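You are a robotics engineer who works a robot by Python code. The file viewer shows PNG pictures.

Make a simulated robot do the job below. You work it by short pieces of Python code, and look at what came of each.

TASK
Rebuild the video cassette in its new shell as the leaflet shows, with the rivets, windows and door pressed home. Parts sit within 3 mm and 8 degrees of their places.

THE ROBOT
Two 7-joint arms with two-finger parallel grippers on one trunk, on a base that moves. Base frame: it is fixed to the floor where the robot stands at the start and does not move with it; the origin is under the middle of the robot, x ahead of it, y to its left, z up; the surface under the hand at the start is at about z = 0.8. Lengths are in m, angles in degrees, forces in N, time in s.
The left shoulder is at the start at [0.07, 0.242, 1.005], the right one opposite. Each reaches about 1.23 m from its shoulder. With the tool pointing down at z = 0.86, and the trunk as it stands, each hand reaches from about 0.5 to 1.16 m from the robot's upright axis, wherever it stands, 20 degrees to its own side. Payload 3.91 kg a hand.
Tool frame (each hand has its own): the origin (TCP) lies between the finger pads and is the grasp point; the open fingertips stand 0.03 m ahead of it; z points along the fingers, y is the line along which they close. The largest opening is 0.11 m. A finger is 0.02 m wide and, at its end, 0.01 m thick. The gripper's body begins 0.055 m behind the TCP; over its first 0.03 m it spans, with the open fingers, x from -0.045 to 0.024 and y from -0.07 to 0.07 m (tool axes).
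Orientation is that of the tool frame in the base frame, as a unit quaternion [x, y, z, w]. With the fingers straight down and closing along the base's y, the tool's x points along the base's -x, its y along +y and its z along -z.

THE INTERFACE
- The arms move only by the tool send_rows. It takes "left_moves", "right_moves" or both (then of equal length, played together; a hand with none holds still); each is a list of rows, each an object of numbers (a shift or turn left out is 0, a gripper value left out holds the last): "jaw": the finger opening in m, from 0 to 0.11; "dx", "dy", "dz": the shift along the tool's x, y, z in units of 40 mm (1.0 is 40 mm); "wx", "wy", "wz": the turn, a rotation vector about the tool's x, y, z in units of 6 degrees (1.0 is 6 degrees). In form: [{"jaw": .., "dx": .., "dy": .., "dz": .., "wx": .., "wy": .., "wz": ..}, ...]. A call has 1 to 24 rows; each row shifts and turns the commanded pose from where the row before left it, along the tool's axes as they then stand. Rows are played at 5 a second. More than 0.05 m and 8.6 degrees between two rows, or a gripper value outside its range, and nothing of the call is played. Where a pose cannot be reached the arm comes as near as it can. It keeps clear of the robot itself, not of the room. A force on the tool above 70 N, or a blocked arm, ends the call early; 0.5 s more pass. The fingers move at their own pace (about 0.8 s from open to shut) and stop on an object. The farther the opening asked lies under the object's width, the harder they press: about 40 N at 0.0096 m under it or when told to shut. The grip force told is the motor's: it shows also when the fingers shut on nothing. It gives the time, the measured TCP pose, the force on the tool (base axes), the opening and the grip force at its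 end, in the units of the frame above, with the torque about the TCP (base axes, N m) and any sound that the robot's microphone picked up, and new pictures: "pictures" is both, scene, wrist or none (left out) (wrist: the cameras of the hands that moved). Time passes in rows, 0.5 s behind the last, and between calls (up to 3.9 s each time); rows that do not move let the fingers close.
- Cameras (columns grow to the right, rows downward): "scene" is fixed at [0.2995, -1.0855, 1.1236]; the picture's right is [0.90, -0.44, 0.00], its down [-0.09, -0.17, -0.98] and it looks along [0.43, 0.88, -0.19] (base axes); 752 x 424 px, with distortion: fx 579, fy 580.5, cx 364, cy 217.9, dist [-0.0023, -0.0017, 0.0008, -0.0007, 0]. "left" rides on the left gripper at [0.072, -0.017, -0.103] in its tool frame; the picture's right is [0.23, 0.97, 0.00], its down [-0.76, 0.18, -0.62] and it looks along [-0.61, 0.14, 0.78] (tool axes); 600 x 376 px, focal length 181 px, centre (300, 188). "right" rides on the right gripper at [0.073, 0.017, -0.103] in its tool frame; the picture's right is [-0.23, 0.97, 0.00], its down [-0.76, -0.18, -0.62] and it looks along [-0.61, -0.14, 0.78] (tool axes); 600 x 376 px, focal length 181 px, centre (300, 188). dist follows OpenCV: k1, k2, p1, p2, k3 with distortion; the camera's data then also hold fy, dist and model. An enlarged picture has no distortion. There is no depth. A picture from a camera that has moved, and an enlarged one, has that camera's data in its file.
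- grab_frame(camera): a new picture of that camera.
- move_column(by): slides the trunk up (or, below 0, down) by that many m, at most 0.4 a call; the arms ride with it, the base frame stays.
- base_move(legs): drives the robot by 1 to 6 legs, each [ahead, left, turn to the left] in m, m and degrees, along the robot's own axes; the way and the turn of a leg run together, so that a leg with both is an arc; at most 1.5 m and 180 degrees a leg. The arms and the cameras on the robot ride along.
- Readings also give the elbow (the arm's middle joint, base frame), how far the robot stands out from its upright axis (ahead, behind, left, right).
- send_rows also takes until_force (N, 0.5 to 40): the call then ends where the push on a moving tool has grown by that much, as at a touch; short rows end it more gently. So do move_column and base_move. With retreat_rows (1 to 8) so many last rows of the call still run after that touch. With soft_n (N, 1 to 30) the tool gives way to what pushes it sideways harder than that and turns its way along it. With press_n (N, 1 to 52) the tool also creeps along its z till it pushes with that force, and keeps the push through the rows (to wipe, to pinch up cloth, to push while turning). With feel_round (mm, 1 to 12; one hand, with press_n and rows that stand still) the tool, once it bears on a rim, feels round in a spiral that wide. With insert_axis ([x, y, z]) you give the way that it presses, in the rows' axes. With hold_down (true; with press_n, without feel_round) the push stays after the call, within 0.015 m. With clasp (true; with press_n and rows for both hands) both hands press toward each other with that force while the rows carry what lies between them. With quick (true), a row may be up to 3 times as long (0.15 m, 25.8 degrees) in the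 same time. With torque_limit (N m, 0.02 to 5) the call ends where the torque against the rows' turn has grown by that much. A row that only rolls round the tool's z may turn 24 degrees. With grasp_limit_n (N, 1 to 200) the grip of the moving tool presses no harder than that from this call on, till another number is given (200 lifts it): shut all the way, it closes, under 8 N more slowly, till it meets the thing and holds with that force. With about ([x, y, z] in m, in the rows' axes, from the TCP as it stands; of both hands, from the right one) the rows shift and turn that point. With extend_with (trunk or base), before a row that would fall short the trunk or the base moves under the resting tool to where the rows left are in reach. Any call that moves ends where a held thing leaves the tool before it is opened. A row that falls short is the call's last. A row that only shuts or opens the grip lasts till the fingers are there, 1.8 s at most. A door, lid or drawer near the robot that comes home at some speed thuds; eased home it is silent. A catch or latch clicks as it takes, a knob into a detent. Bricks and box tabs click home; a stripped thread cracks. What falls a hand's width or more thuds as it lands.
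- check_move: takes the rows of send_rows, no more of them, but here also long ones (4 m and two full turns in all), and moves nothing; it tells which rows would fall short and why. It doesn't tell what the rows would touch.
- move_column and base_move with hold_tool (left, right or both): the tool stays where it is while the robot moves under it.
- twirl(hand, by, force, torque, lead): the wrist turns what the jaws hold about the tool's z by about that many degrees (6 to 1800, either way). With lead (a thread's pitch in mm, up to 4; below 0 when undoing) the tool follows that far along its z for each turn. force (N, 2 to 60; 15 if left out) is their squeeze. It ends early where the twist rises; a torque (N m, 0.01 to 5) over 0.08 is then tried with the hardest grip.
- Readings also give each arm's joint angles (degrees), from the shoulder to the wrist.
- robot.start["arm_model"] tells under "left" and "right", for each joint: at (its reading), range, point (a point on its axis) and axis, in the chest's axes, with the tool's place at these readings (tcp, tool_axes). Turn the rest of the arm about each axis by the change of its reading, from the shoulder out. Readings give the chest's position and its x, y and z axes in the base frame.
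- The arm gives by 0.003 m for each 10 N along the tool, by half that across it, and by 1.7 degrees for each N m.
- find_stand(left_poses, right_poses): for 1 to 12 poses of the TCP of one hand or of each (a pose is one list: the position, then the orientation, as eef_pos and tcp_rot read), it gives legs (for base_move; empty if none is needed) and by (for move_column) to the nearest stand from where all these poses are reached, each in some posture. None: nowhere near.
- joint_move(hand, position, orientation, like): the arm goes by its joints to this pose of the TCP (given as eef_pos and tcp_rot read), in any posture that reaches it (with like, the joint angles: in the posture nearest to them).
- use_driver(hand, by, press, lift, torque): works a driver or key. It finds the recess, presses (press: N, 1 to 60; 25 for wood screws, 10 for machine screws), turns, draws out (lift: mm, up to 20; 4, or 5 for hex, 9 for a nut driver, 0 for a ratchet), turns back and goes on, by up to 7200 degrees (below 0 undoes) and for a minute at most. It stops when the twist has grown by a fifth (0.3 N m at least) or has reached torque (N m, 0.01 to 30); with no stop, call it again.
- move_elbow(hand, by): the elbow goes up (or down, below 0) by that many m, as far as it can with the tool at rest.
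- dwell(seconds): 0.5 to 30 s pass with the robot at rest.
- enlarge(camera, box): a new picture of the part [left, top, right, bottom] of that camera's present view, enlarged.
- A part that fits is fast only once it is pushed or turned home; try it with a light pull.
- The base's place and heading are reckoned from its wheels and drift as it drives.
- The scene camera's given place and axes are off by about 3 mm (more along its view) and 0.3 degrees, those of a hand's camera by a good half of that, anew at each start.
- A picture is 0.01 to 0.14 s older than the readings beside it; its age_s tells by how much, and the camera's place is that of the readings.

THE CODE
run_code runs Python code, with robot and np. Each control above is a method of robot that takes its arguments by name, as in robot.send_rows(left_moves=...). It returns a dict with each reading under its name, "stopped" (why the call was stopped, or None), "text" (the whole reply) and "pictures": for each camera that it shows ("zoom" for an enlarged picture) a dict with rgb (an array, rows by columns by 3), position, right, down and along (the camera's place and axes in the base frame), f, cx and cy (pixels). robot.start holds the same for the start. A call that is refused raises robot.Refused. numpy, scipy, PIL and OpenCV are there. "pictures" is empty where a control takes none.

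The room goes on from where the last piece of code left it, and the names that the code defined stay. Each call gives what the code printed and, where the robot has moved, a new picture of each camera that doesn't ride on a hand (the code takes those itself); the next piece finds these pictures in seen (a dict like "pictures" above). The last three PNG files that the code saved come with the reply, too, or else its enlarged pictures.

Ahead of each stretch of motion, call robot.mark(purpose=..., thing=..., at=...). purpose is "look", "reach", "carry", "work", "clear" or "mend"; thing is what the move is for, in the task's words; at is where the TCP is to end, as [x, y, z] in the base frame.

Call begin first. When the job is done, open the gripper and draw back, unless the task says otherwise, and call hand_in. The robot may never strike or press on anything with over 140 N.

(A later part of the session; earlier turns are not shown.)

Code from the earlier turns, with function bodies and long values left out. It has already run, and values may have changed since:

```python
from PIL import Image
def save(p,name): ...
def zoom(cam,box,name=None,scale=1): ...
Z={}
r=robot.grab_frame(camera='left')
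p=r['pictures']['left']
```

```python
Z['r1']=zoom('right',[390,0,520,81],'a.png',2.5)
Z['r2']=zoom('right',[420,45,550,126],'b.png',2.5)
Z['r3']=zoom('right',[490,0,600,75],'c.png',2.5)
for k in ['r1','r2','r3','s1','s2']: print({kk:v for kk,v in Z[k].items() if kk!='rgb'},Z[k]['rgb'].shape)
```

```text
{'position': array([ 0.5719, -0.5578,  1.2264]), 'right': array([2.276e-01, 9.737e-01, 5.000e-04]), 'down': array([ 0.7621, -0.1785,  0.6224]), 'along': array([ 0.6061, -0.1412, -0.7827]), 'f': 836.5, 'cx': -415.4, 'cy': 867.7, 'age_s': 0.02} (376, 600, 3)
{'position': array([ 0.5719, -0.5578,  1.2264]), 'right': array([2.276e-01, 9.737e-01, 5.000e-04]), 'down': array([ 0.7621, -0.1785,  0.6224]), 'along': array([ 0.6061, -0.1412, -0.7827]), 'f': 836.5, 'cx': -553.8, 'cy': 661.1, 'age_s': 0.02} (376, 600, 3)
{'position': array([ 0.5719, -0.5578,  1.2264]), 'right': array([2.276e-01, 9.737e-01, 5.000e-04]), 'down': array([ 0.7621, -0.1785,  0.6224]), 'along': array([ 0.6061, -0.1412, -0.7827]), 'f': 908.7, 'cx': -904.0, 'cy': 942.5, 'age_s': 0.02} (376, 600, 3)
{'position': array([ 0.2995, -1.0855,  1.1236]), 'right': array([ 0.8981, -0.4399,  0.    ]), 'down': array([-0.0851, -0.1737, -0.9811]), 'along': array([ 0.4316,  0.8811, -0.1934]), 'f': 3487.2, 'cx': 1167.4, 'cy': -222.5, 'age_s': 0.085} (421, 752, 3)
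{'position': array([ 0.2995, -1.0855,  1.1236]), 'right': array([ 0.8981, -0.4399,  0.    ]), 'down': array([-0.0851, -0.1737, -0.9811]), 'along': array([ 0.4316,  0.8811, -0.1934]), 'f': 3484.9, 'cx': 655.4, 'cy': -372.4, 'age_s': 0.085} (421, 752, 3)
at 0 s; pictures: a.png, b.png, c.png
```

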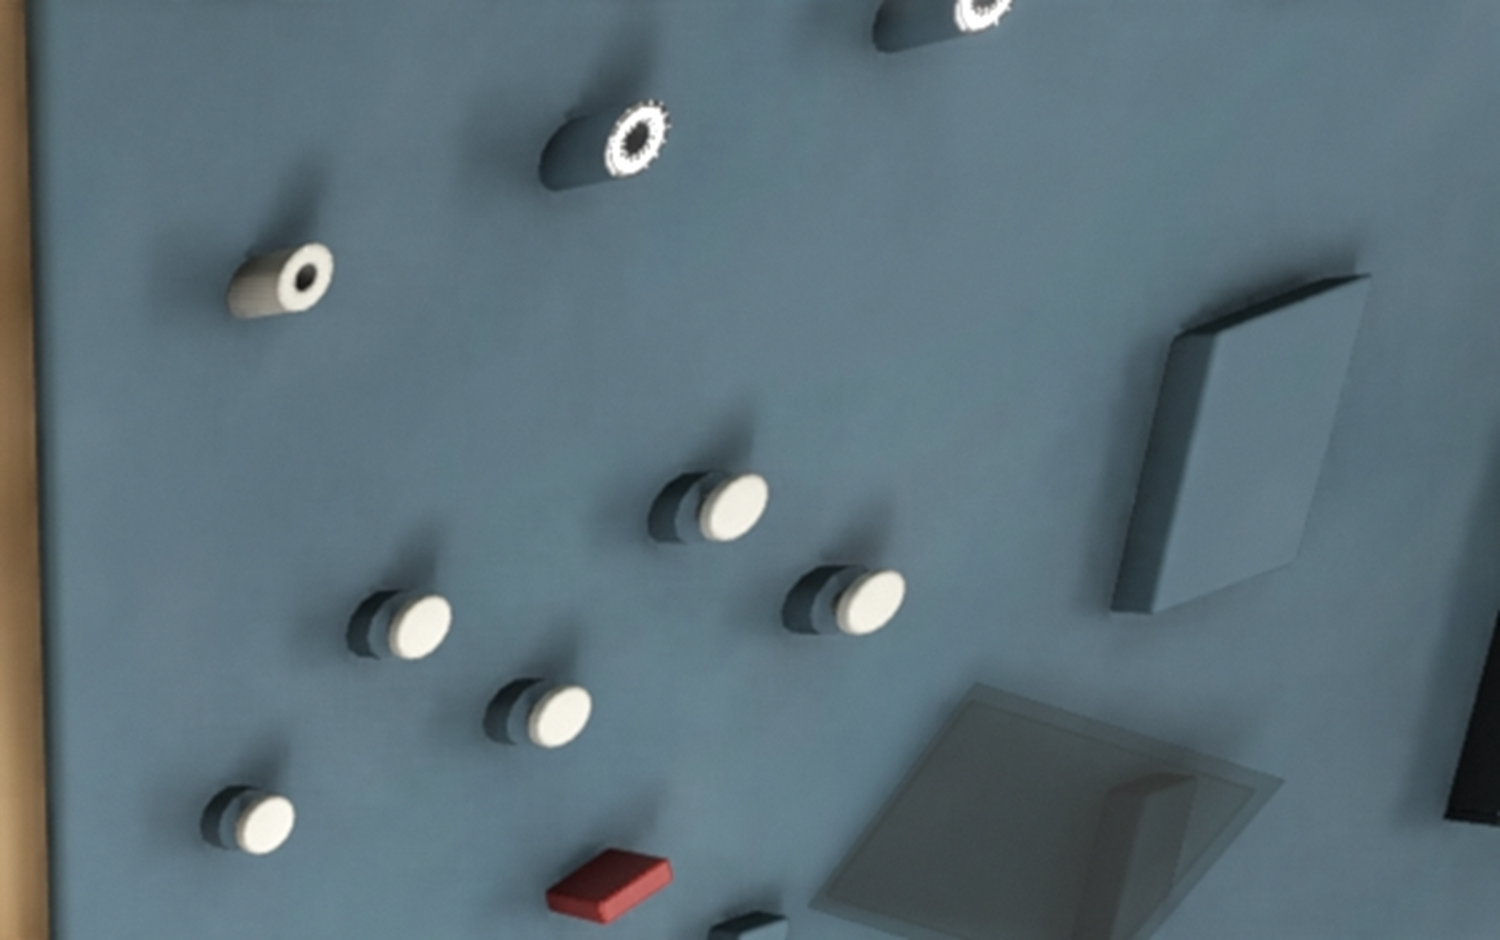

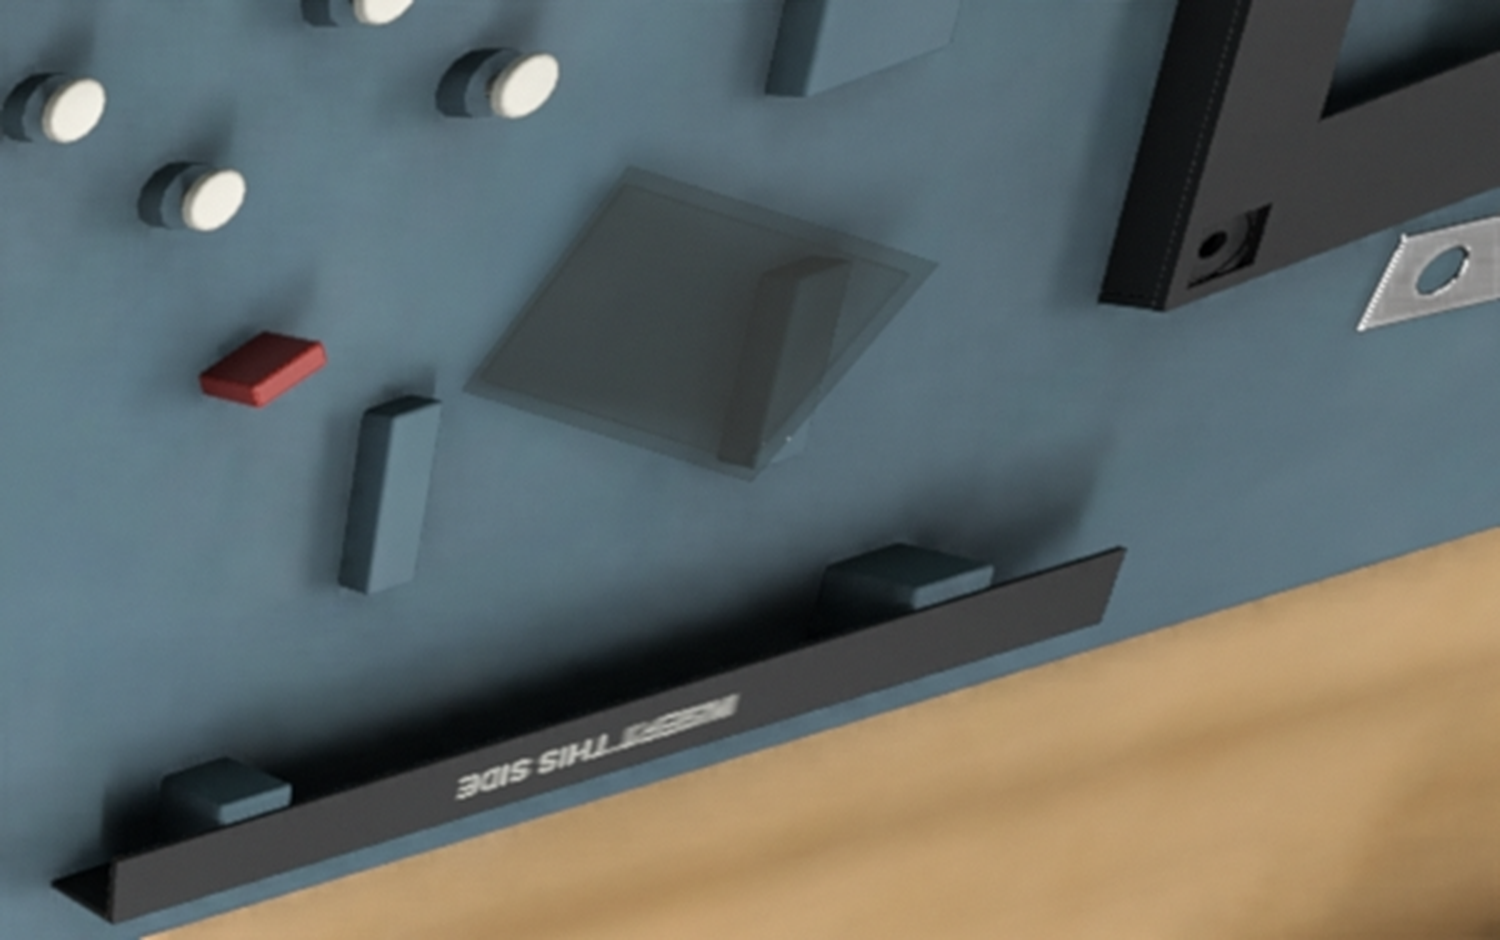

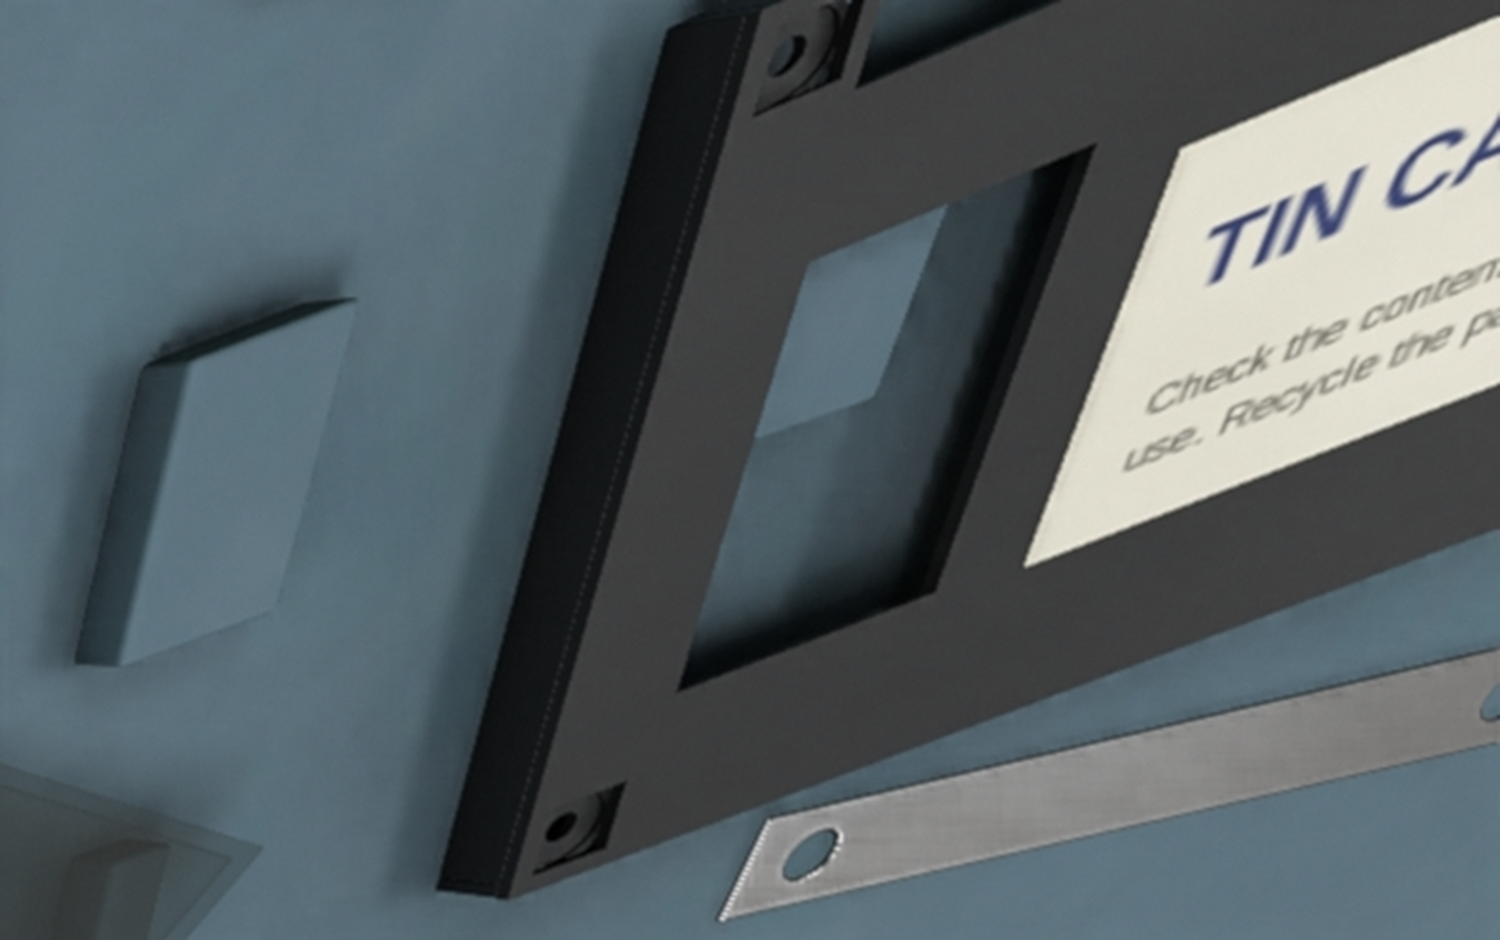

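```python
np.set_printoptions(precision=4,suppress=True,linewidth=150)
from scipy.spatial.transform import Rotation as Rot
def ray(p,u,v,s=1):
    u=u/s; v=v/s
    d=np.array(p['along'])+np.array(p['right'])*(u-p['cx'])/p['f']+np.array(p['down'])*(v-p['cy'])/p['f']
    return np.array(p['position']),d/np.linalg.norm(d)
def onz(p,u,v,z,s=1):
    o,d=ray(p,u,v,s); return o+d*(z-o[2])/d[2]
def proj(p,X,s=1):
    q=np.array(X)-np.array(p['position'])
    a=q@np.array(p['along'])
    return np.stack([(p['cx']+p['f']*(q@np.array(p['right']))/a)*s,(p['cy']+p['f']*(q@np.array(p['down']))/a)*s],-1)
def tri(*rays):
    A=np.zeros((3,3));b=np.zeros(3)
    for o,d in rays:
        M=np.eye(3)-np.outer(d,d);A+=M;b+=M@o
    X=np.linalg.solve(A,b)
    return X,[round(float(np.linalg.norm(np.cross(X-o,d)))*1000,2) for o,d in rays]
pairs={'white':((785,495),(305,277)),'steel2':((617,387),(637,138)),'rivA':((892,277),(735,507)),'rivB':((943,202),(872,602)),'rivC':((1066,377),(421,627)),'rivD':((1114,296),(561,716)),'rivE':((1301,398),(266,823)),
'w1':((986,191),(978,683)),'w2':((1004,10),(1284,779)),'w4':((1224,217),(809,906)),'blk1':((668,230),(1172,340)),'blk2':((894,185),(1112,611))}
for k,(a,b) in pairs.items():
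    print(k,*tri(ray(Z['s2'],*a,2),ray(Z['r1'],*b,2.5)))
print('w3',*tri(ray(Z['s2'],1232,33,2),ray(Z['r2'],752,482,2.5)))
for k,a,b in [('door1',(537,205),(1127,547)),('door2',(605,192),(1101,622)),('door3',(1160,480),(113,862)),('door4',(1235,462),(113,922)),('door5',(1232,614),(52,884))]:
    print(k,*tri(ray(Z['s4'],*a,2),ray(Z['r2'],*b,2.5)))
for k,a,b in [('top c',(1298,481),(512,897)),('top cb',(1298,555),(438,888)),('win',(737,494),(1097,143)),('win',(1025,437),(937,592)),('win',(1122,481),(678,690)),('lab',(731,470),(1180,148)),('lab',(994,418),(1024,567))]:
    print(k,*tri(ray(Z['s3'],*a,2),ray(Z['r3'],*b,2.5)))
```

```text
white [ 0.5882 -0.3619  0.8213] [2.91, 2.91]
steel2 [ 0.5834 -0.3187  0.8209] [2.96, 2.96]
rivA [ 0.6308 -0.293   0.8197] [3.04, 3.04]
rivB [ 0.6483 -0.269   0.8199] [3.09, 3.09]
rivC [ 0.6357 -0.3371  0.8201] [2.99, 2.99]
rivD [ 0.6531 -0.3131  0.8203] [2.95, 2.95]
rivE [ 0.6578 -0.3573  0.8207] [2.66, 2.66]
w1 [ 0.6658 -0.2425  0.8107] [2.89, 2.89]
w2 [ 0.6887 -0.1971  0.8208] [3.11, 3.11]
w4 [ 0.6949 -0.2573  0.8073] [2.78, 2.78]
blk1 [ 0.6262 -0.2244  0.8052] [3.31, 3.31]
blk2 [ 0.6612 -0.2207  0.8056] [3.05, 3.05]
w3 [ 0.7182 -0.2116  0.8176] [3.01, 3.01]
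door1 [ 0.74   -0.1539  0.8281] [3.05, 3.05]
door2 [ 0.7522 -0.1528  0.8284] [3.13, 3.13]
door3 [ 0.757  -0.3134  0.8293] [2.75, 2.75]
door4 [ 0.7693 -0.3114  0.8295] [2.3, 2.3]
door5 [ 0.7693 -0.3114  0.8079] [2.33, 2.33]
top c [ 0.7059 -0.1543  0.8174] [2.83, 2.83]
top cb [ 0.7057 -0.1548  0.8059] [2.93, 2.93]
win [ 0.6284 -0.1208  0.8161] [3.06, 3.06]
win [ 0.6777 -0.1133  0.8169] [2.9, 2.9]
win [ 0.6819 -0.1436  0.8175] [3.19, 3.19]
lab [ 0.6312 -0.1104  0.8166] [3.22, 3.22]
lab [ 0.6769 -0.1033  0.8173] [3.26, 3.26]
at 0 s; pictures: none, as the robot has not moved
```

```python
Z['rfL']=zoom('right',[170,150,270,213],'a.png',2.5)
Z['rfR']=zoom('right',[345,120,445,183],'b.png',2.5)
Z['s5']=zoom('scene',[190,225,315,295],'c.png',2)
st=robot.start
Pr=np.array(st['right_eef_pos']);Rr=Rot.from_quat(st['right_tcp_rot']).as_matrix()
for k,sy in (('rfL',-1),('rfR',1)):
    for x in (-.01,.01):
        for y in (.055,.065):
            print(k,x,sy*y,proj(Z[k],Pr+Rr@np.array([x,sy*y,.03]),2.5))
print(st['right_tcp_rot'],st['right_eef_pos'],st['right_grip_width'])
p=Z['r0'];print(Rr.T@(p['position']-Pr),Rr.T@p['right'],Rr.T@p['down'],Rr.T@p['along'])
```

```text
rfL -0.01 -0.055 [1114.8754  433.9564]
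rfL -0.01 -0.065 [963.2233 464.1827]
rfL 0.01 -0.055 [967.7614 153.5939]
rfL 0.01 -0.065 [805.4416 188.7905]
rfR -0.01 0.055 [361.5203 511.1532]
rfR -0.01 0.065 [549.8126 473.624 ]
rfR 0.01 0.055 [363.1829 165.9764]
rfR 0.01 0.065 [568.4384 121.4698]
[0.0, 1.0, 0.0, -0.002] [0.6441, -0.5737, 1.1226] 0.11
[ 0.0726  0.0159 -0.1035] [-0.2276  0.9737 -0.0014] [-0.7596 -0.1785 -0.6254] [-0.6092 -0.1412  0.7803]
at 0 s; pictures: a.png, b.png, c.png
```

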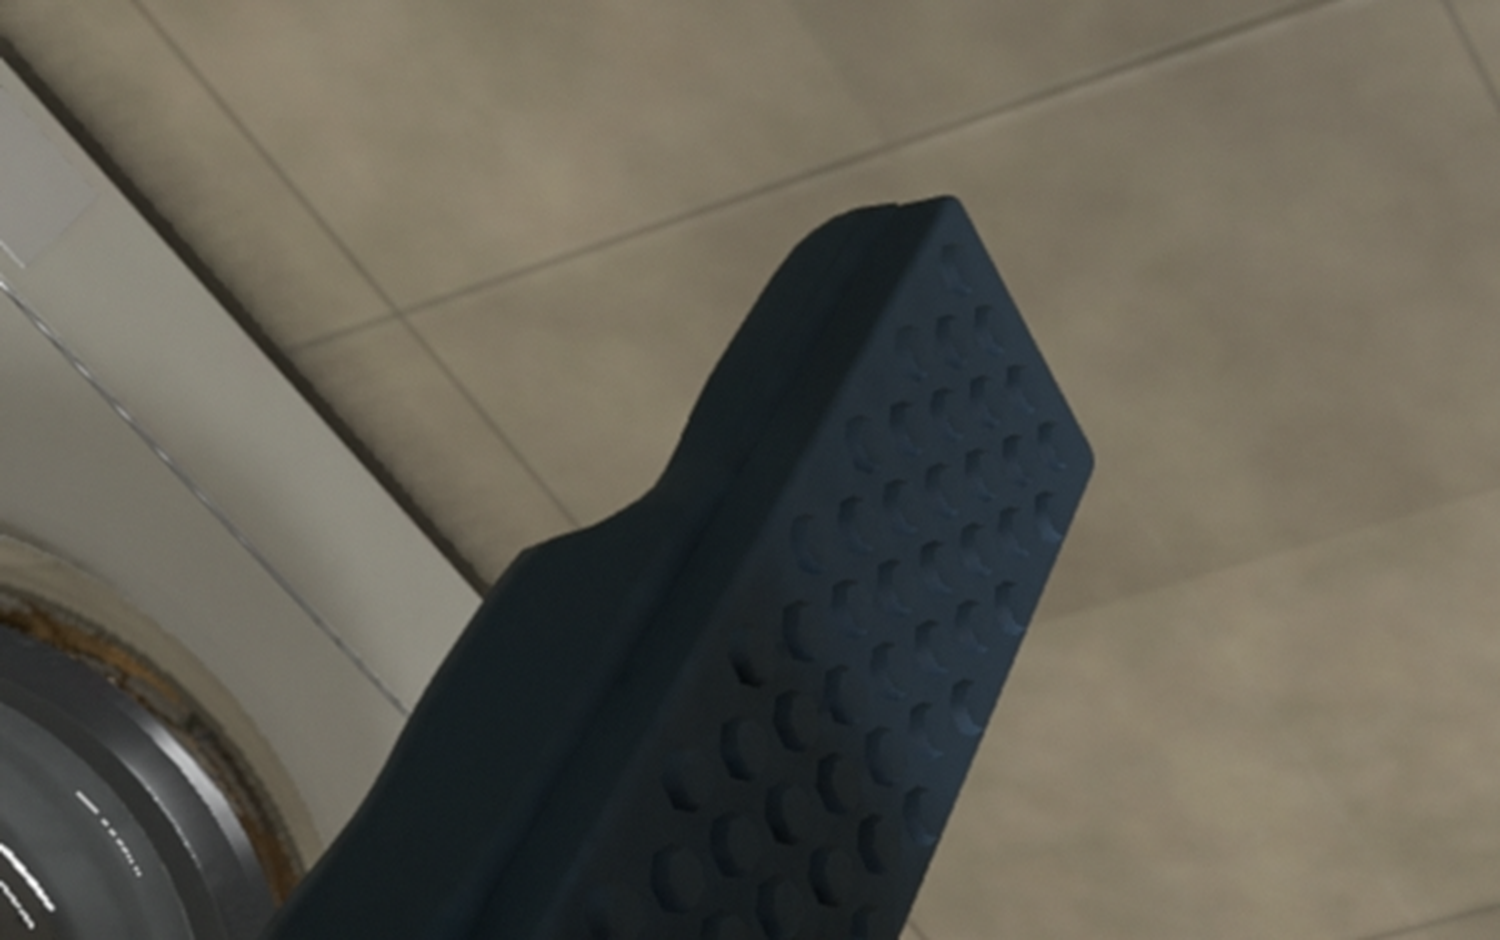

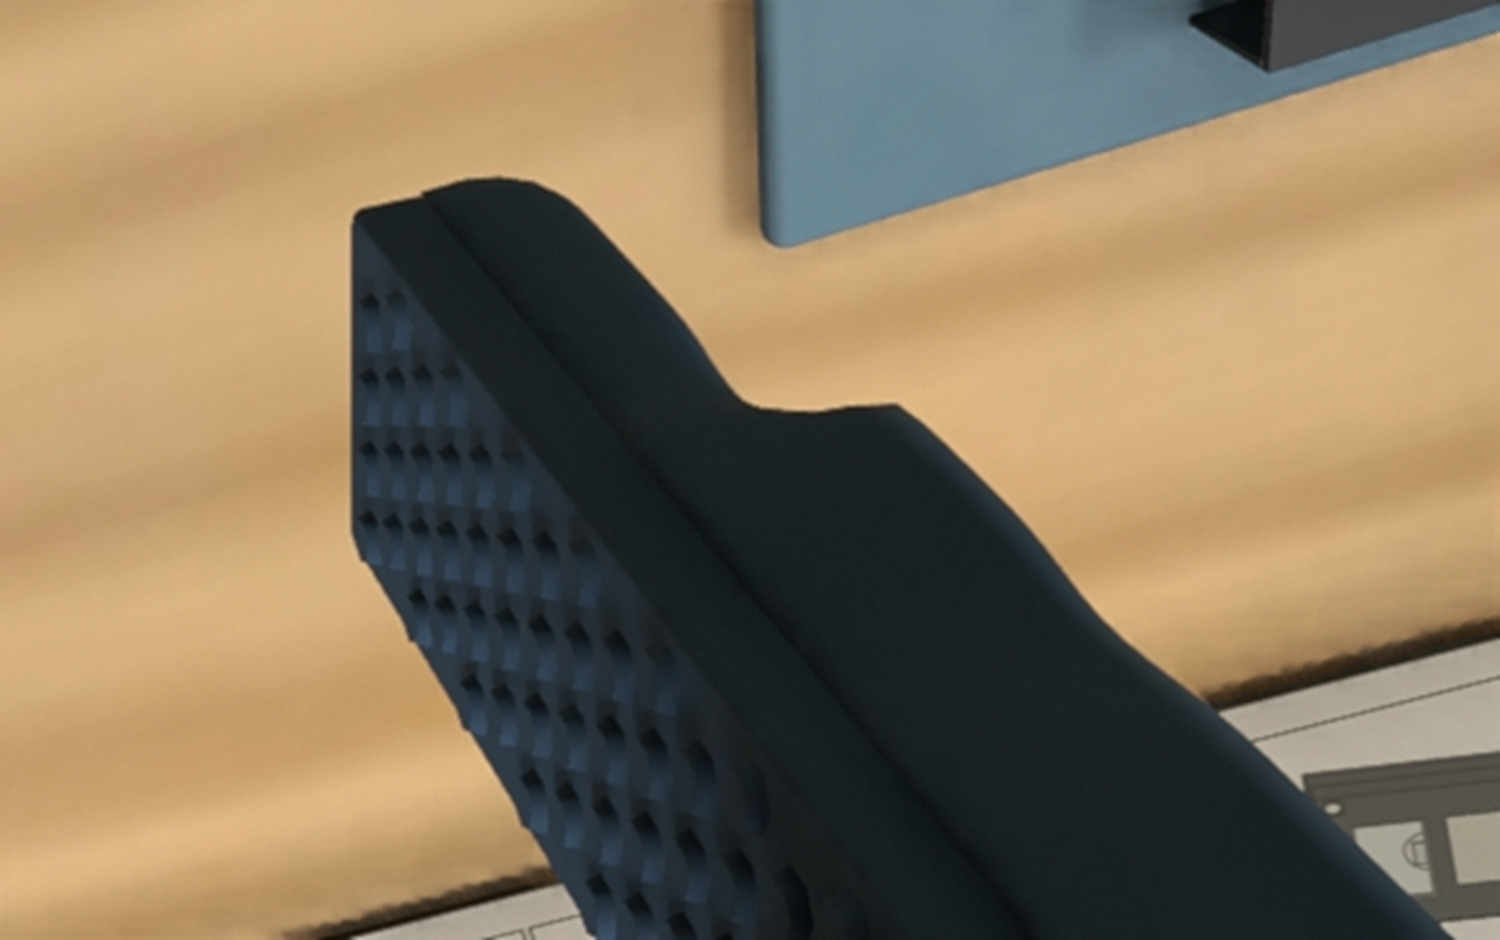

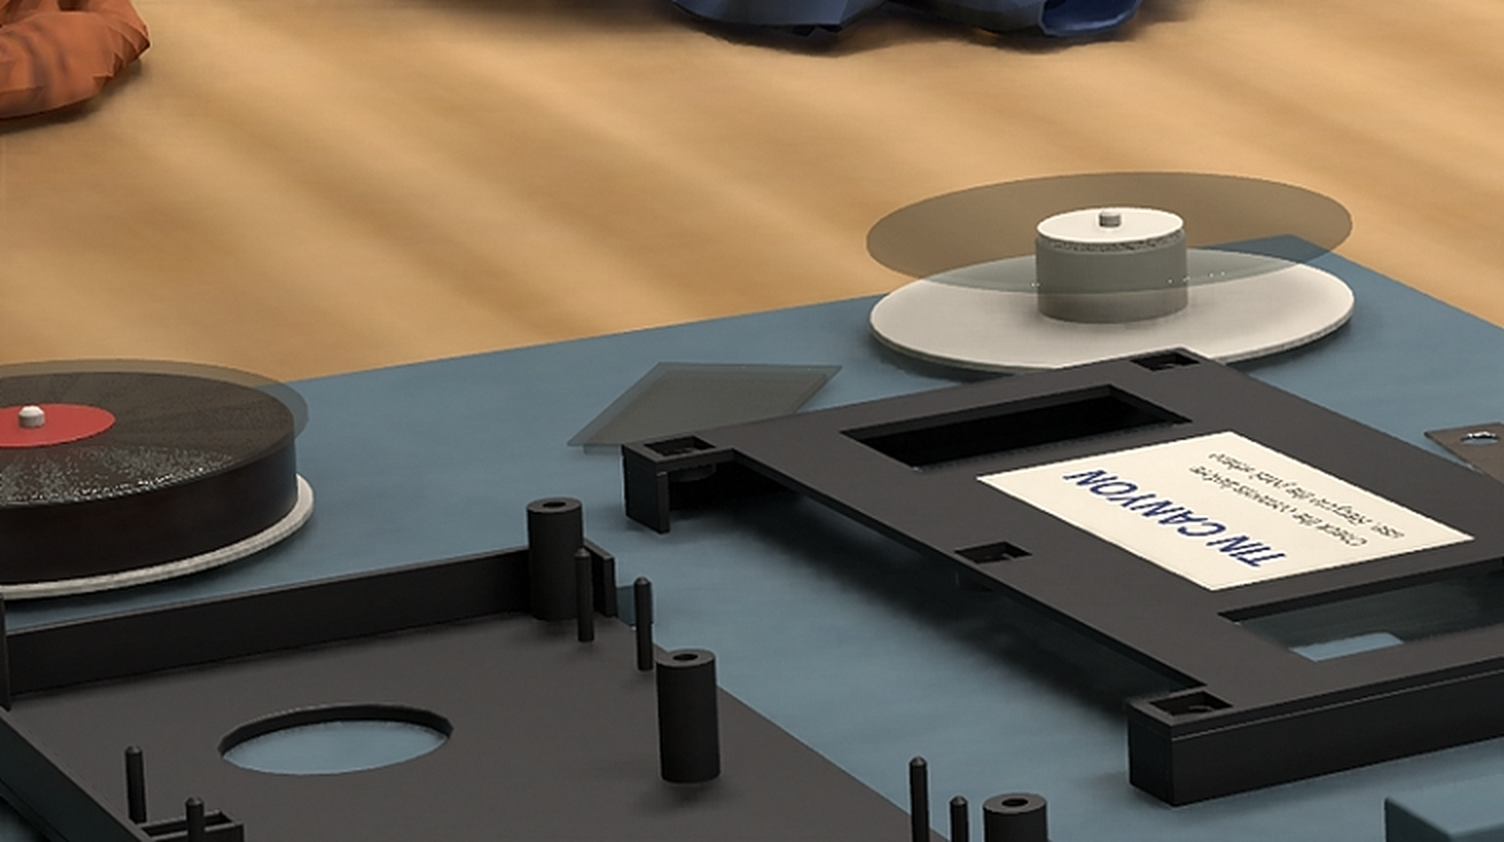

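```python
def corr(p,dR=np.eye(3),dt=np.zeros(3)):
    q=dict(p); q['position']=np.array(p['position'])+dt
    for k in ('right','down','along'): q[k]=dR@np.array(p[k])
    return q
dRs=Rot.from_rotvec([0,0,np.radians(-0.36)]).as_matrix()
S={k:corr(Z[k],dRs) for k in ['s1','s2','s3','s4','s5']}
for k,(a,b) in pairs.items():
    print(k,*tri(ray(S['s2'],*a,2),ray(Z['r1'],*b,2.5)))
zm=0.805
def col(p,bot,top,zb,s=2):
    B=onz(p,*bot,zb,s); o,d=ray(p,*top,s)
    t=((B[:2]-o[:2])@d[:2])/(d[:2]@d[:2]); T=o+t*d
    return B,T[2]
for k,b,t in [('orange',(136,477),(133,355)),('blue',(279,588),(276,462)),('green',(438,708),(434,576)),('steel1',(466,406),(463,288)),('steel2',(620,511),(617,387)),('white',(787,624),(785,495)),('red',(1260,329),(1259,208))]:
    print(k,*col(S['s2'],b,t,zm))
for k,b,t in [('pinBL',(377,459),(374,386)),('pinFL1',(827,279),(823,188)),('pinFL2',(886,307),(883,217)),('bossC',(931,412),(927,296)),('pinFR2',(1162,495),(1159,397)),('bossFL',(797,252),(795,145))]:
    print(k,*col(S['s1'],b,t,zm+0.002))
```

```text
white [ 0.5903 -0.3634  0.8219] [0.5, 0.5]
steel2 [ 0.5856 -0.3206  0.8218] [0.46, 0.46]
rivA [ 0.633  -0.2949  0.8204] [0.37, 0.37]
rivB [ 0.6506 -0.2709  0.8206] [0.32, 0.32]
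rivC [ 0.6379 -0.3385  0.8205] [0.43, 0.43]
rivD [ 0.6553 -0.3146  0.8206] [0.29, 0.29]
rivE [ 0.6601 -0.3585  0.8208] [0.12, 0.12]
w1 [ 0.6681 -0.2444  0.8114] [0.03, 0.03]
w2 [ 0.6911 -0.1993  0.8216] [0.09, 0.09]
w4 [ 0.6974 -0.2589  0.8076] [0.1, 0.1]
blk1 [ 0.6285 -0.2269  0.8063] [0.49, 0.49]
blk2 [ 0.6636 -0.223   0.8064] [0.14, 0.14]
orange [ 0.5359 -0.2806  0.805 ] 0.8210462694893859
blue [ 0.5404 -0.3235  0.805 ] 0.8209461821351858
green [ 0.5454 -0.3664  0.805 ] 0.8210593379336074
steel1 [ 0.5813 -0.2753  0.805 ] 0.8209353258967287
steel2 [ 0.586  -0.3183  0.805 ] 0.8211253029277663
white [ 0.5907 -0.3611  0.805 ] 0.8211330208041212
red [ 0.6854 -0.295   0.805 ] 0.8218150814107386
pinBL [ 0.472  -0.1166  0.807 ] 0.8177753518257747
pinFL1 [ 0.5511 -0.0596  0.807 ] 0.8215206148907384
pinFL2 [ 0.5554 -0.0778  0.807 ] 0.8211763173737806
bossC [ 0.5479 -0.1308  0.807 ] 0.8244541176164725
pinFR2 [ 0.5668 -0.1813  0.807 ] 0.8212612393012477
bossFL [ 0.5505 -0.0434  0.807 ] 0.82424779991111
at 0 s; pictures: none, as the robot has not moved
```

```python
def avgzoom(cam,box,n=4):
    ps=[zoom(cam,box) for i in range(n)]
    p=dict(ps[0]); p['rgb']=np.mean([q['rgb'].astype(float) for q in ps],0).round().astype(np.uint8)
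    print('noise',np.std(ps[0]['rgb'].astype(float)-ps[1]['rgb']))
    return p
Z['L3']=avgzoom('scene',[500,145,625,215])
def crop(p,u0,v0,u1,v1,sc,name,gamma=1.0):
    im=p['rgb'][v0:v1,u0:u1]
    if gamma!=1: im=(255*(im/255.)**gamma).astype(np.uint8)
    Image.fromarray(im).resize((int((u1-u0)*sc),int((v1-v0)*sc)),Image.BICUBIC).save(name)
crop(Z['L3'],80,20,420,320,4,'a.png')
Z['L4']=avgzoom('scene',[545,150,670,220])
crop(Z['L4'],280,130,620,370,4,'b.png')
crop(Z['L4'],30,100,340,330,4.5,'c.png')
```

```text
noise 1.136831263824276
noise 1.1348685142164965
at 0 s; pictures: a.png, b.png, c.png
```

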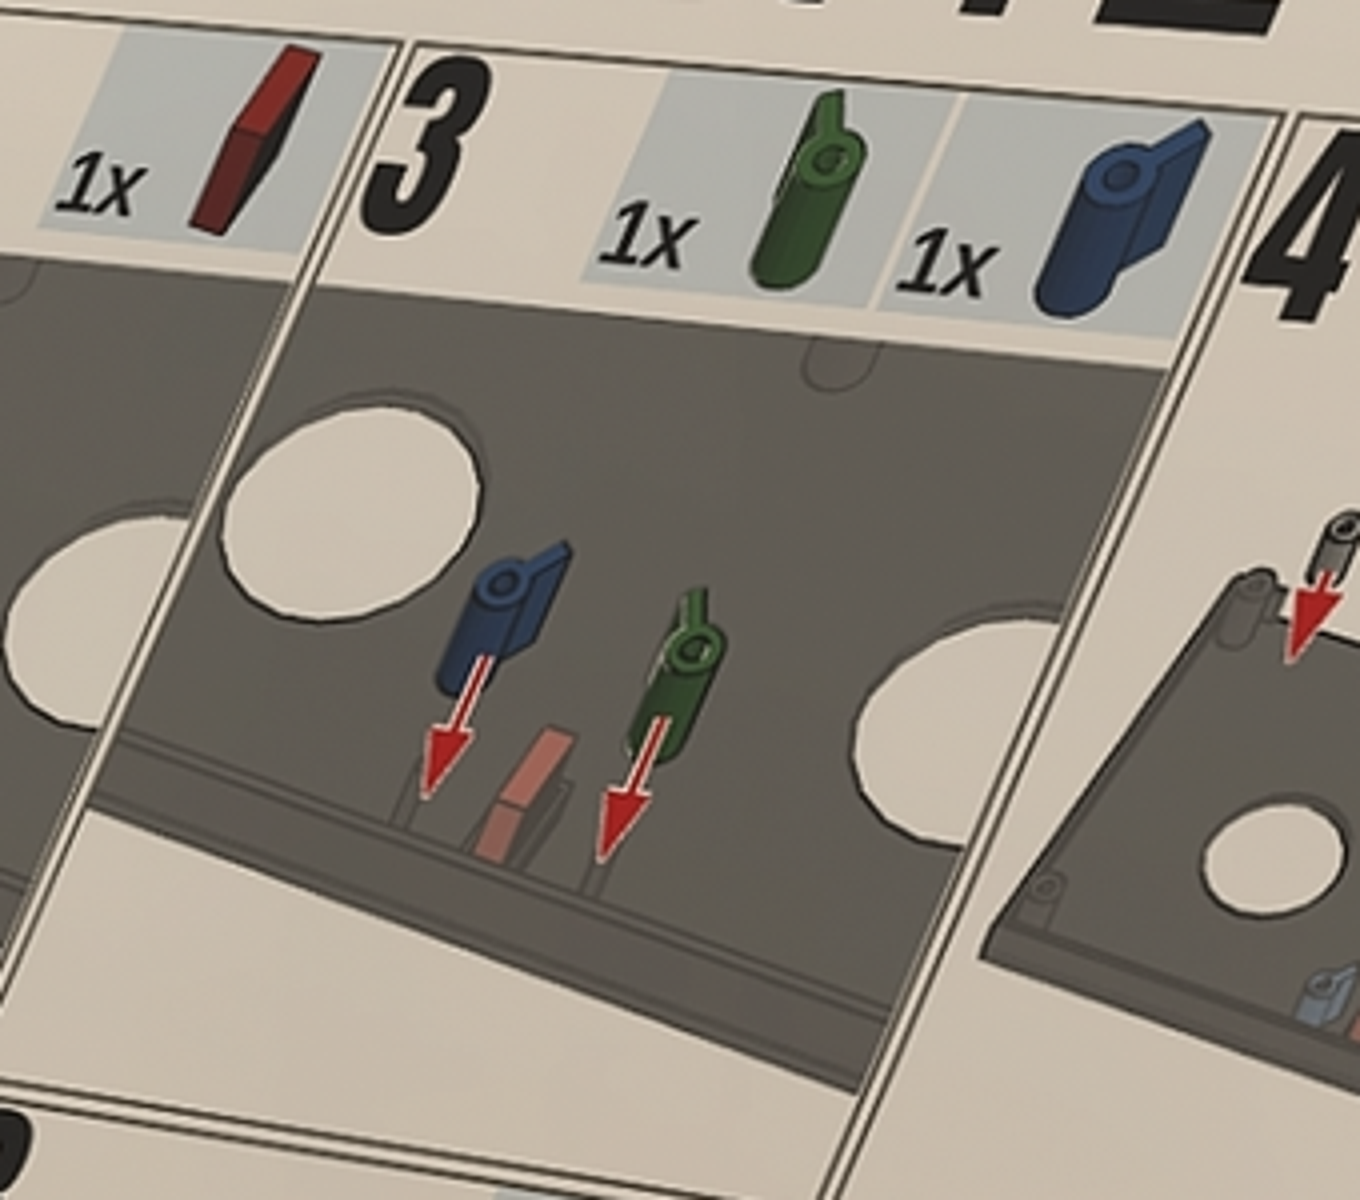

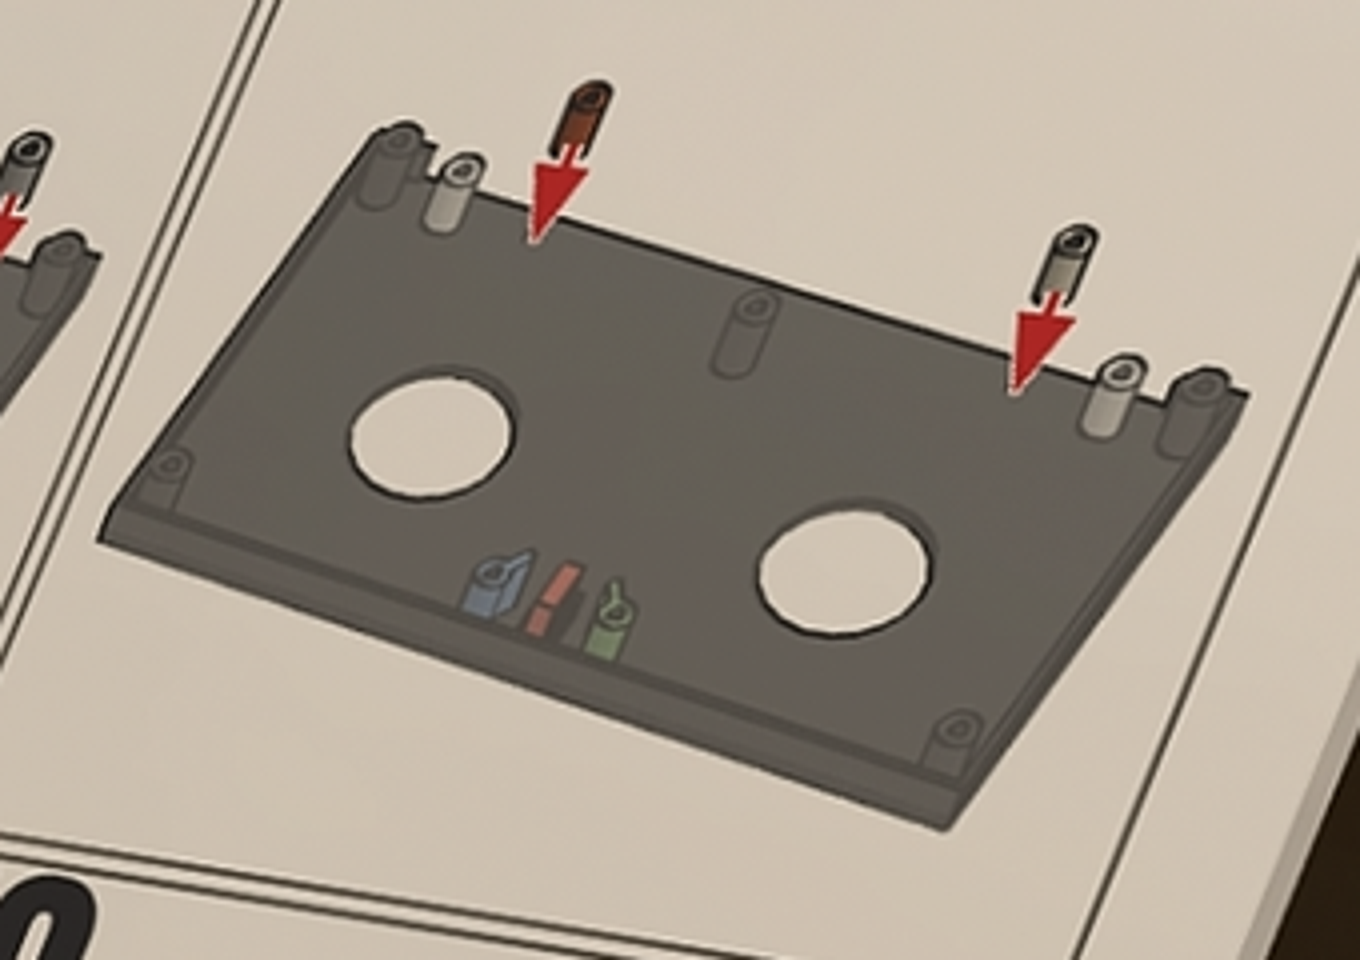

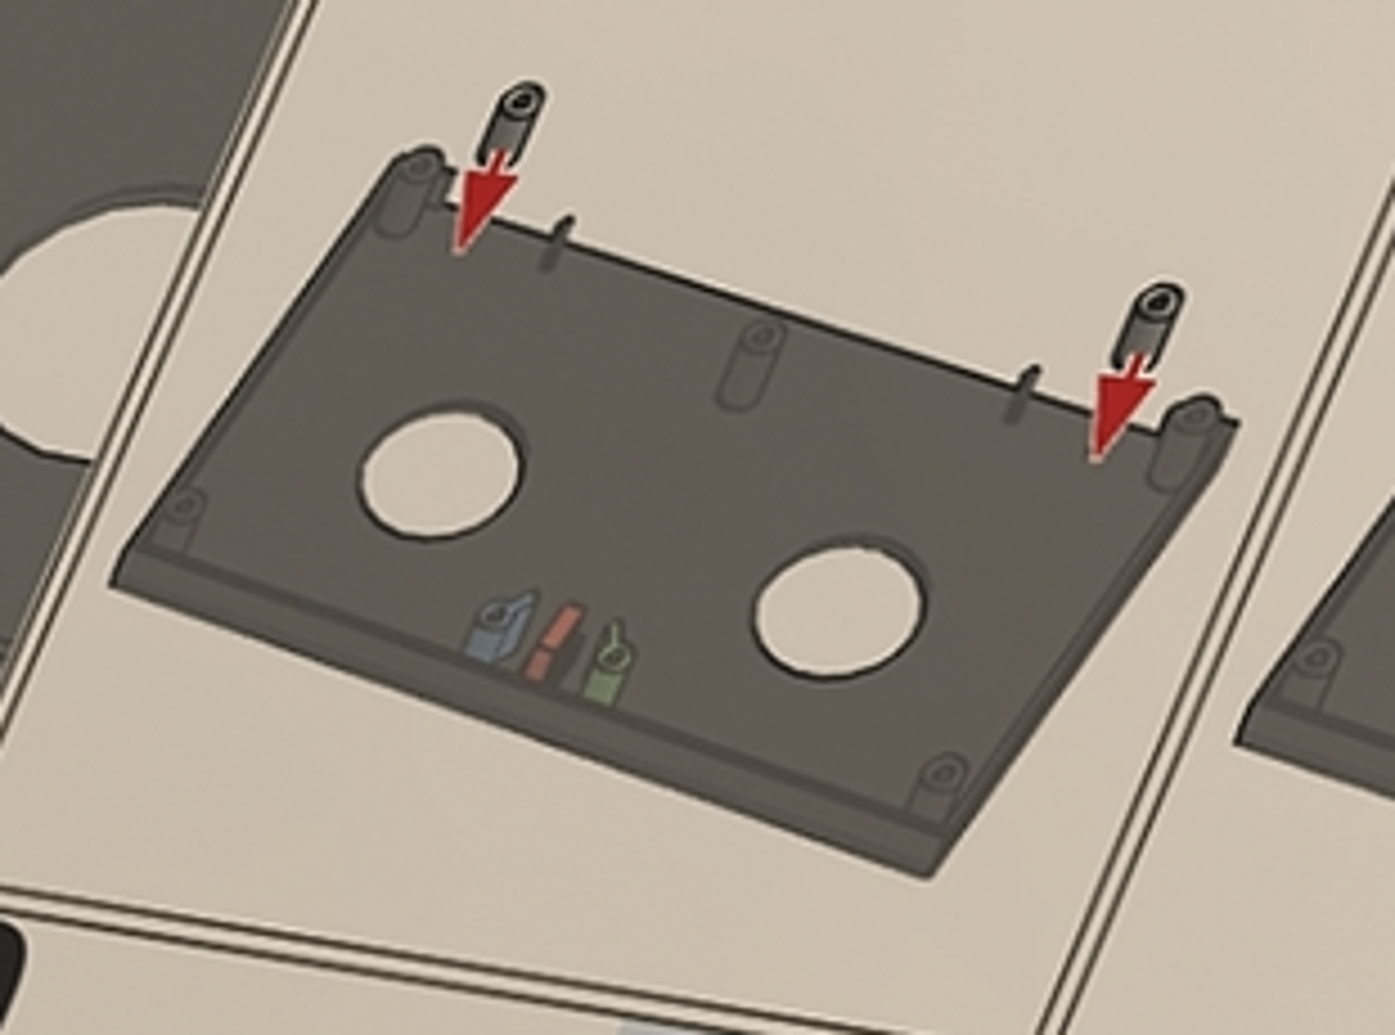

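```python
R0=np.diag([-1.,1,-1])
def Rt(psi,ty=0,tx=0):
    # yaw about base z, then tilt about tool y, tool x
    return Rot.from_euler('z',psi,degrees=True).as_matrix()@R0@Rot.from_euler('y',ty,degrees=True).as_matrix()@Rot.from_euler('x',tx,degrees=True).as_matrix()
CMD={h:[np.array(st[h+'_eef_pos']),Rot.from_quat(st[h+'_tcp_rot']).as_matrix()] for h in ('left','right')}
LAST={'r':st}
def rows_from(P0,Ra,poses,jaws=None):
    rows=[];P=P0.copy();R=Ra.copy()
    for i,(Pn,Rn) in enumerate(poses):
        d=R.T@(Pn-P)/0.04; w=np.degrees(Rot.from_matrix(R.T@Rn).as_rotvec())/6
        row=dict(dx=float(d[0]),dy=float(d[1]),dz=float(d[2]),wx=float(w[0]),wy=float(w[1]),wz=float(w[2]))
        if jaws is not None and jaws[i] is not None: row['jaw']=float(jaws[i])
        rows.append(row);P=Pn;R=Rn
    return rows
def tchk(h,P,R,n=6):
    P0,Ra=CMD[h]
    rv=Rot.from_matrix(Ra.T@R).as_rotvec()
    poses=[(P0+(np.array(P)-P0)*t,Ra@Rot.from_rotvec(rv*t).as_matrix()) for t in np.linspace(0,1,n+1)[1:]]
    return robot.check_move(**{h+'_moves':rows_from(P0,Ra,poses)})
for uv in [(598,907),(608,921),(671,873),(664,857)]: print(onz(Z['r1'],*uv,0.8222,2.5))
for uv in [(548,897),(607,850)]: print(onz(Z['r1'],*uv,0.8055,2.5))
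for psi in (90,-90,6):
    r=tchk('right',[0.685,-0.295,0.88],Rt(psi)); print(psi,r['text'])
print(r.keys())
```

```text
[ 0.6851 -0.3035  0.8222]
[ 0.6876 -0.3014  0.8222]
[ 0.6826 -0.2929  0.8222]
[ 0.6798 -0.2947  0.8222]
[ 0.6861 -0.3018  0.8055]
[ 0.681  -0.2936  0.8055]
90 right hand would fall short: row 3, 4, 5, 6 (row 3: joint 6, 7 at its end (1 is at the shoulder); short by 0.046 m and 12.0 degrees; another posture of the arm reaches the last pose; with extend_with the robot looks for a place from which the rows are in reach)
-90 every row is in reach
6 every row is in reach
dict_keys(['stopped', 'text', 'every row is in reach', 'pictures'])
at 0 s; pictures: scene
```

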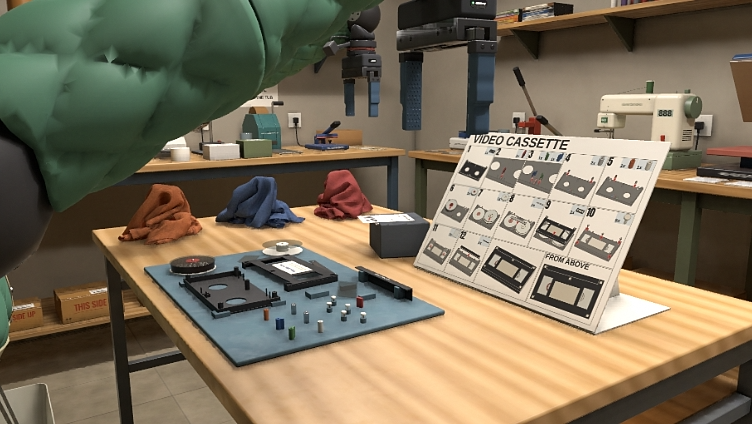

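```python
from scipy.spatial.transform import Slerp
LOG=[]
def brief(r,h='right'):
    P=np.array(r[h+'_eef_pos']);R=Rot.from_quat(r[h+'_tcp_rot']).as_matrix()
    e=np.degrees(Rot.from_matrix(R@CMD[h][1].T).as_rotvec())
    print('t',r['time'],'stopped',r['stopped'],'pos',P,'err mm',((P-CMD[h][0])*1000).round(1),'rot err',e.round(2),'F',r[h+'_ft_force'],'w',r[h+'_grip_width'],'gf',r[h+'_gripper_force'])
    print('   joints',r[h+'_joint angles'],'elbow',r[h+'_elbow'],'chest',r.get('chest position'))
    known=('stopped','text','time','pictures','chest','left_','right_','trunk','robot x','stands')
    for k in r:
        if not k.startswith(known): print('   >>',k,r[k])
    for k in r:
        if k.startswith(h) and not any(s in k for s in ('eef_pos','tcp_rot','ft_force','wrist_torque','grip_width','gripper_force','joint angles','elbow')): print('   >>',k,r[k])
def make_path(h,pts,R1,vmax=0.04,wmax=7.5,rspan=(0,1),blend=0.02,nmin=2):
    P0,Ra=CMD[h]
    W=[P0]+[np.array(p,float) for p in pts]
    dense=[W[0]]
    for i in range(1,len(W)-1):
        a,b,c=W[i-1],W[i],W[i+1]
        la,lc=np.linalg.norm(b-a),np.linalg.norm(c-b)
        ra,rc=min(blend,la*(0.7 if i==1 else 0.5)),min(blend,lc*(0.7 if i==len(W)-2 else 0.5))
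        s=b+(a-b)/max(la,1e-9)*ra;e=b+(c-b)/max(lc,1e-9)*rc
        for t in np.linspace(0,1,20): dense.append((1-t)**2*s+2*t*(1-t)*b+t*t*e)
    dense.append(W[-1]);dense=np.array(dense)
    L=np.r_[0,np.cumsum(np.linalg.norm(np.diff(dense,axis=0),axis=1))]
    if R1 is None: R1=Ra
    rv=Rot.from_matrix(Ra.T@R1).as_rotvec()
    for n in range(nmin,80):
        t=np.arange(1,n+1)/n
        a=min(0.5,max(0.25,2.0/n))
        s=np.where(t<a,t*t/(2*a),np.where(t>1-a,1-a-(1-t)**2/(2*a),t-a/2))/(1-a)
        Ps=np.stack([np.interp(s*L[-1],L,dense[:,k]) for k in range(3)],1)
        u=np.clip((s-rspan[0])/(rspan[1]-rspan[0]),0,1)
        if np.max(np.diff(np.r_[0,s]))*L[-1]<=vmax and np.max(np.diff(np.r_[0,u]))*np.degrees(np.linalg.norm(rv))<=wmax: break
    return [(Ps[i],Ra@Rot.from_rotvec(rv*u[i]).as_matrix()) for i in range(n)],s
def play(h,poses,jaws=None,quiet=False,**kw):
    for i in range(0,len(poses),24):
        ps=poses[i:i+24]; js=None if jaws is None else jaws[i:i+24]
        rows=rows_from(CMD[h][0],CMD[h][1],ps,js)
        r=robot.send_rows(**{h+'_moves':rows},**kw)
        LAST['r']=r
        if r['stopped'] or any(k in kw for k in ('press_n','soft_n')):
            CMD[h]=[np.array(r[h+'_eef_pos']),ps[-1][1].copy()]
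        else: CMD[h]=[ps[-1][0].copy(),ps[-1][1].copy()]
        LOG.append((h,r['time'],CMD[h][0].copy(),r[h+'_eef_pos']))
        if not quiet or r['stopped']: brief(r,h)
        if r['stopped']: break
    return r
def go(h,pts,R1=None,jaw=None,jaw_at=0.0,vmax=0.04,wmax=7.5,rspan=(0,1),blend=0.02,nmin=2,hold=0,check=False,**kw):
    poses,s=make_path(h,pts,R1,vmax,wmax,rspan,blend,nmin)
    jaws=None if jaw is None else [jaw if x>=jaw_at else None for x in s]
    if hold:
        poses+= [poses[-1]]*hold
        if jaws: jaws+=[jaw]*hold
    if check:
        print(len(poses),'rows',robot.check_move(**{h+'_moves':rows_from(*CMD[h],poses[:24])})['text']);return
    return play(h,poses,jaws,**kw)
def tool(h='right',r=None):
    r=r or LAST['r']
    return np.array(r[h+'_eef_pos']),Rot.from_quat(r[h+'_tcp_rot']).as_matrix()
tgt=[0.6838,-0.298,0.885]
robot.mark(purpose='reach',thing='red lever',at=[0.6838,-0.298,0.847])
r=go('right',[tgt],Rt(-60),jaw=0.024)
print(r['text'])
r=robot.grab_frame(camera='right'); p=r['pictures']['right']; Z['rA']=p
P,R=tool();print(R.T@(p['position']-P),R.T@p['right'],R.T@p['down'],R.T@p['along'])
Image.fromarray(p['rgb']).resize((1500,940),Image.LANCZOS).save('a.png')
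```

```text
t 3.7 stopped None pos [ 0.6844 -0.2968  0.8867] err mm [0.6 1.2 1.7] rot err [-0.1   0.06 -0.  ] F [-0.5, 0.6, 0.1] w 0.0234 gf 0.1
   joints [106.1, 59.5, -100.3, 116.6, -81.8, 89.5, -63.6] elbow [0.3681, -0.69, 1.0814] chest [0.011, -0.0017, 1.0036]
   >> right joints allow a turn about the tool's z of [240.0, -100.0]
   >> right joints allow a turn about the tool's z of [240.0, -100.0]
time: 3.7
left_eef_pos: [0.8884, 0.1191, 1.124]
left_tcp_rot: [0.0, 1.0, 0.002, 0.0]
left_ft_force: [-0.4, 0.0, -0.3]
left_wrist_torque: [0.01, 0.02, 0.02]
left_grip_width: 0.11
left_gripper_force: 0.0
left_joint angles: [102.2, 26.2, -73.7, 74.2, -85.3, 113.4, -129.5]
left_elbow: [0.5554, 0.45, 1.1202]
right_eef_pos: [0.6844, -0.2968, 0.8867]
right_tcp_rot: [0.5, 0.866, -0.001, 0.0]
right_ft_force: [-0.5, 0.6, 0.1]
right_wrist_torque: [0.02, -0.02, 0.01]
right_grip_width: 0.0234
right_gripper_force: 0.1
right_joint angles: [106.1, 59.5, -100.3, 116.6, -81.8, 89.5, -63.6]
right_elbow: [0.3681, -0.69, 1.0814]
right joints allow a turn about the tool's z of: [240.0, -100.0]
trunk travel left (down, up): [-0.45, 0.49]
robot x, y, heading: [0.0011, -0.0006, -0.2]
stands out: [0.954, 0.27, 0.543, 0.779]
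chest position: [0.011, -0.0017, 1.0036]
chest axes: [[0.9999, 0.0001, -0.0102], [-0.0001, 1.0, 0.0018], [0.0102, -0.0018, 0.9999]]
[ 0.0724  0.0159 -0.1032] [-0.2278  0.9738  0.    ] [-0.76   -0.1778 -0.6251] [-0.6087 -0.1424  0.7805]
at 4 s; pictures: scene, a.png
```

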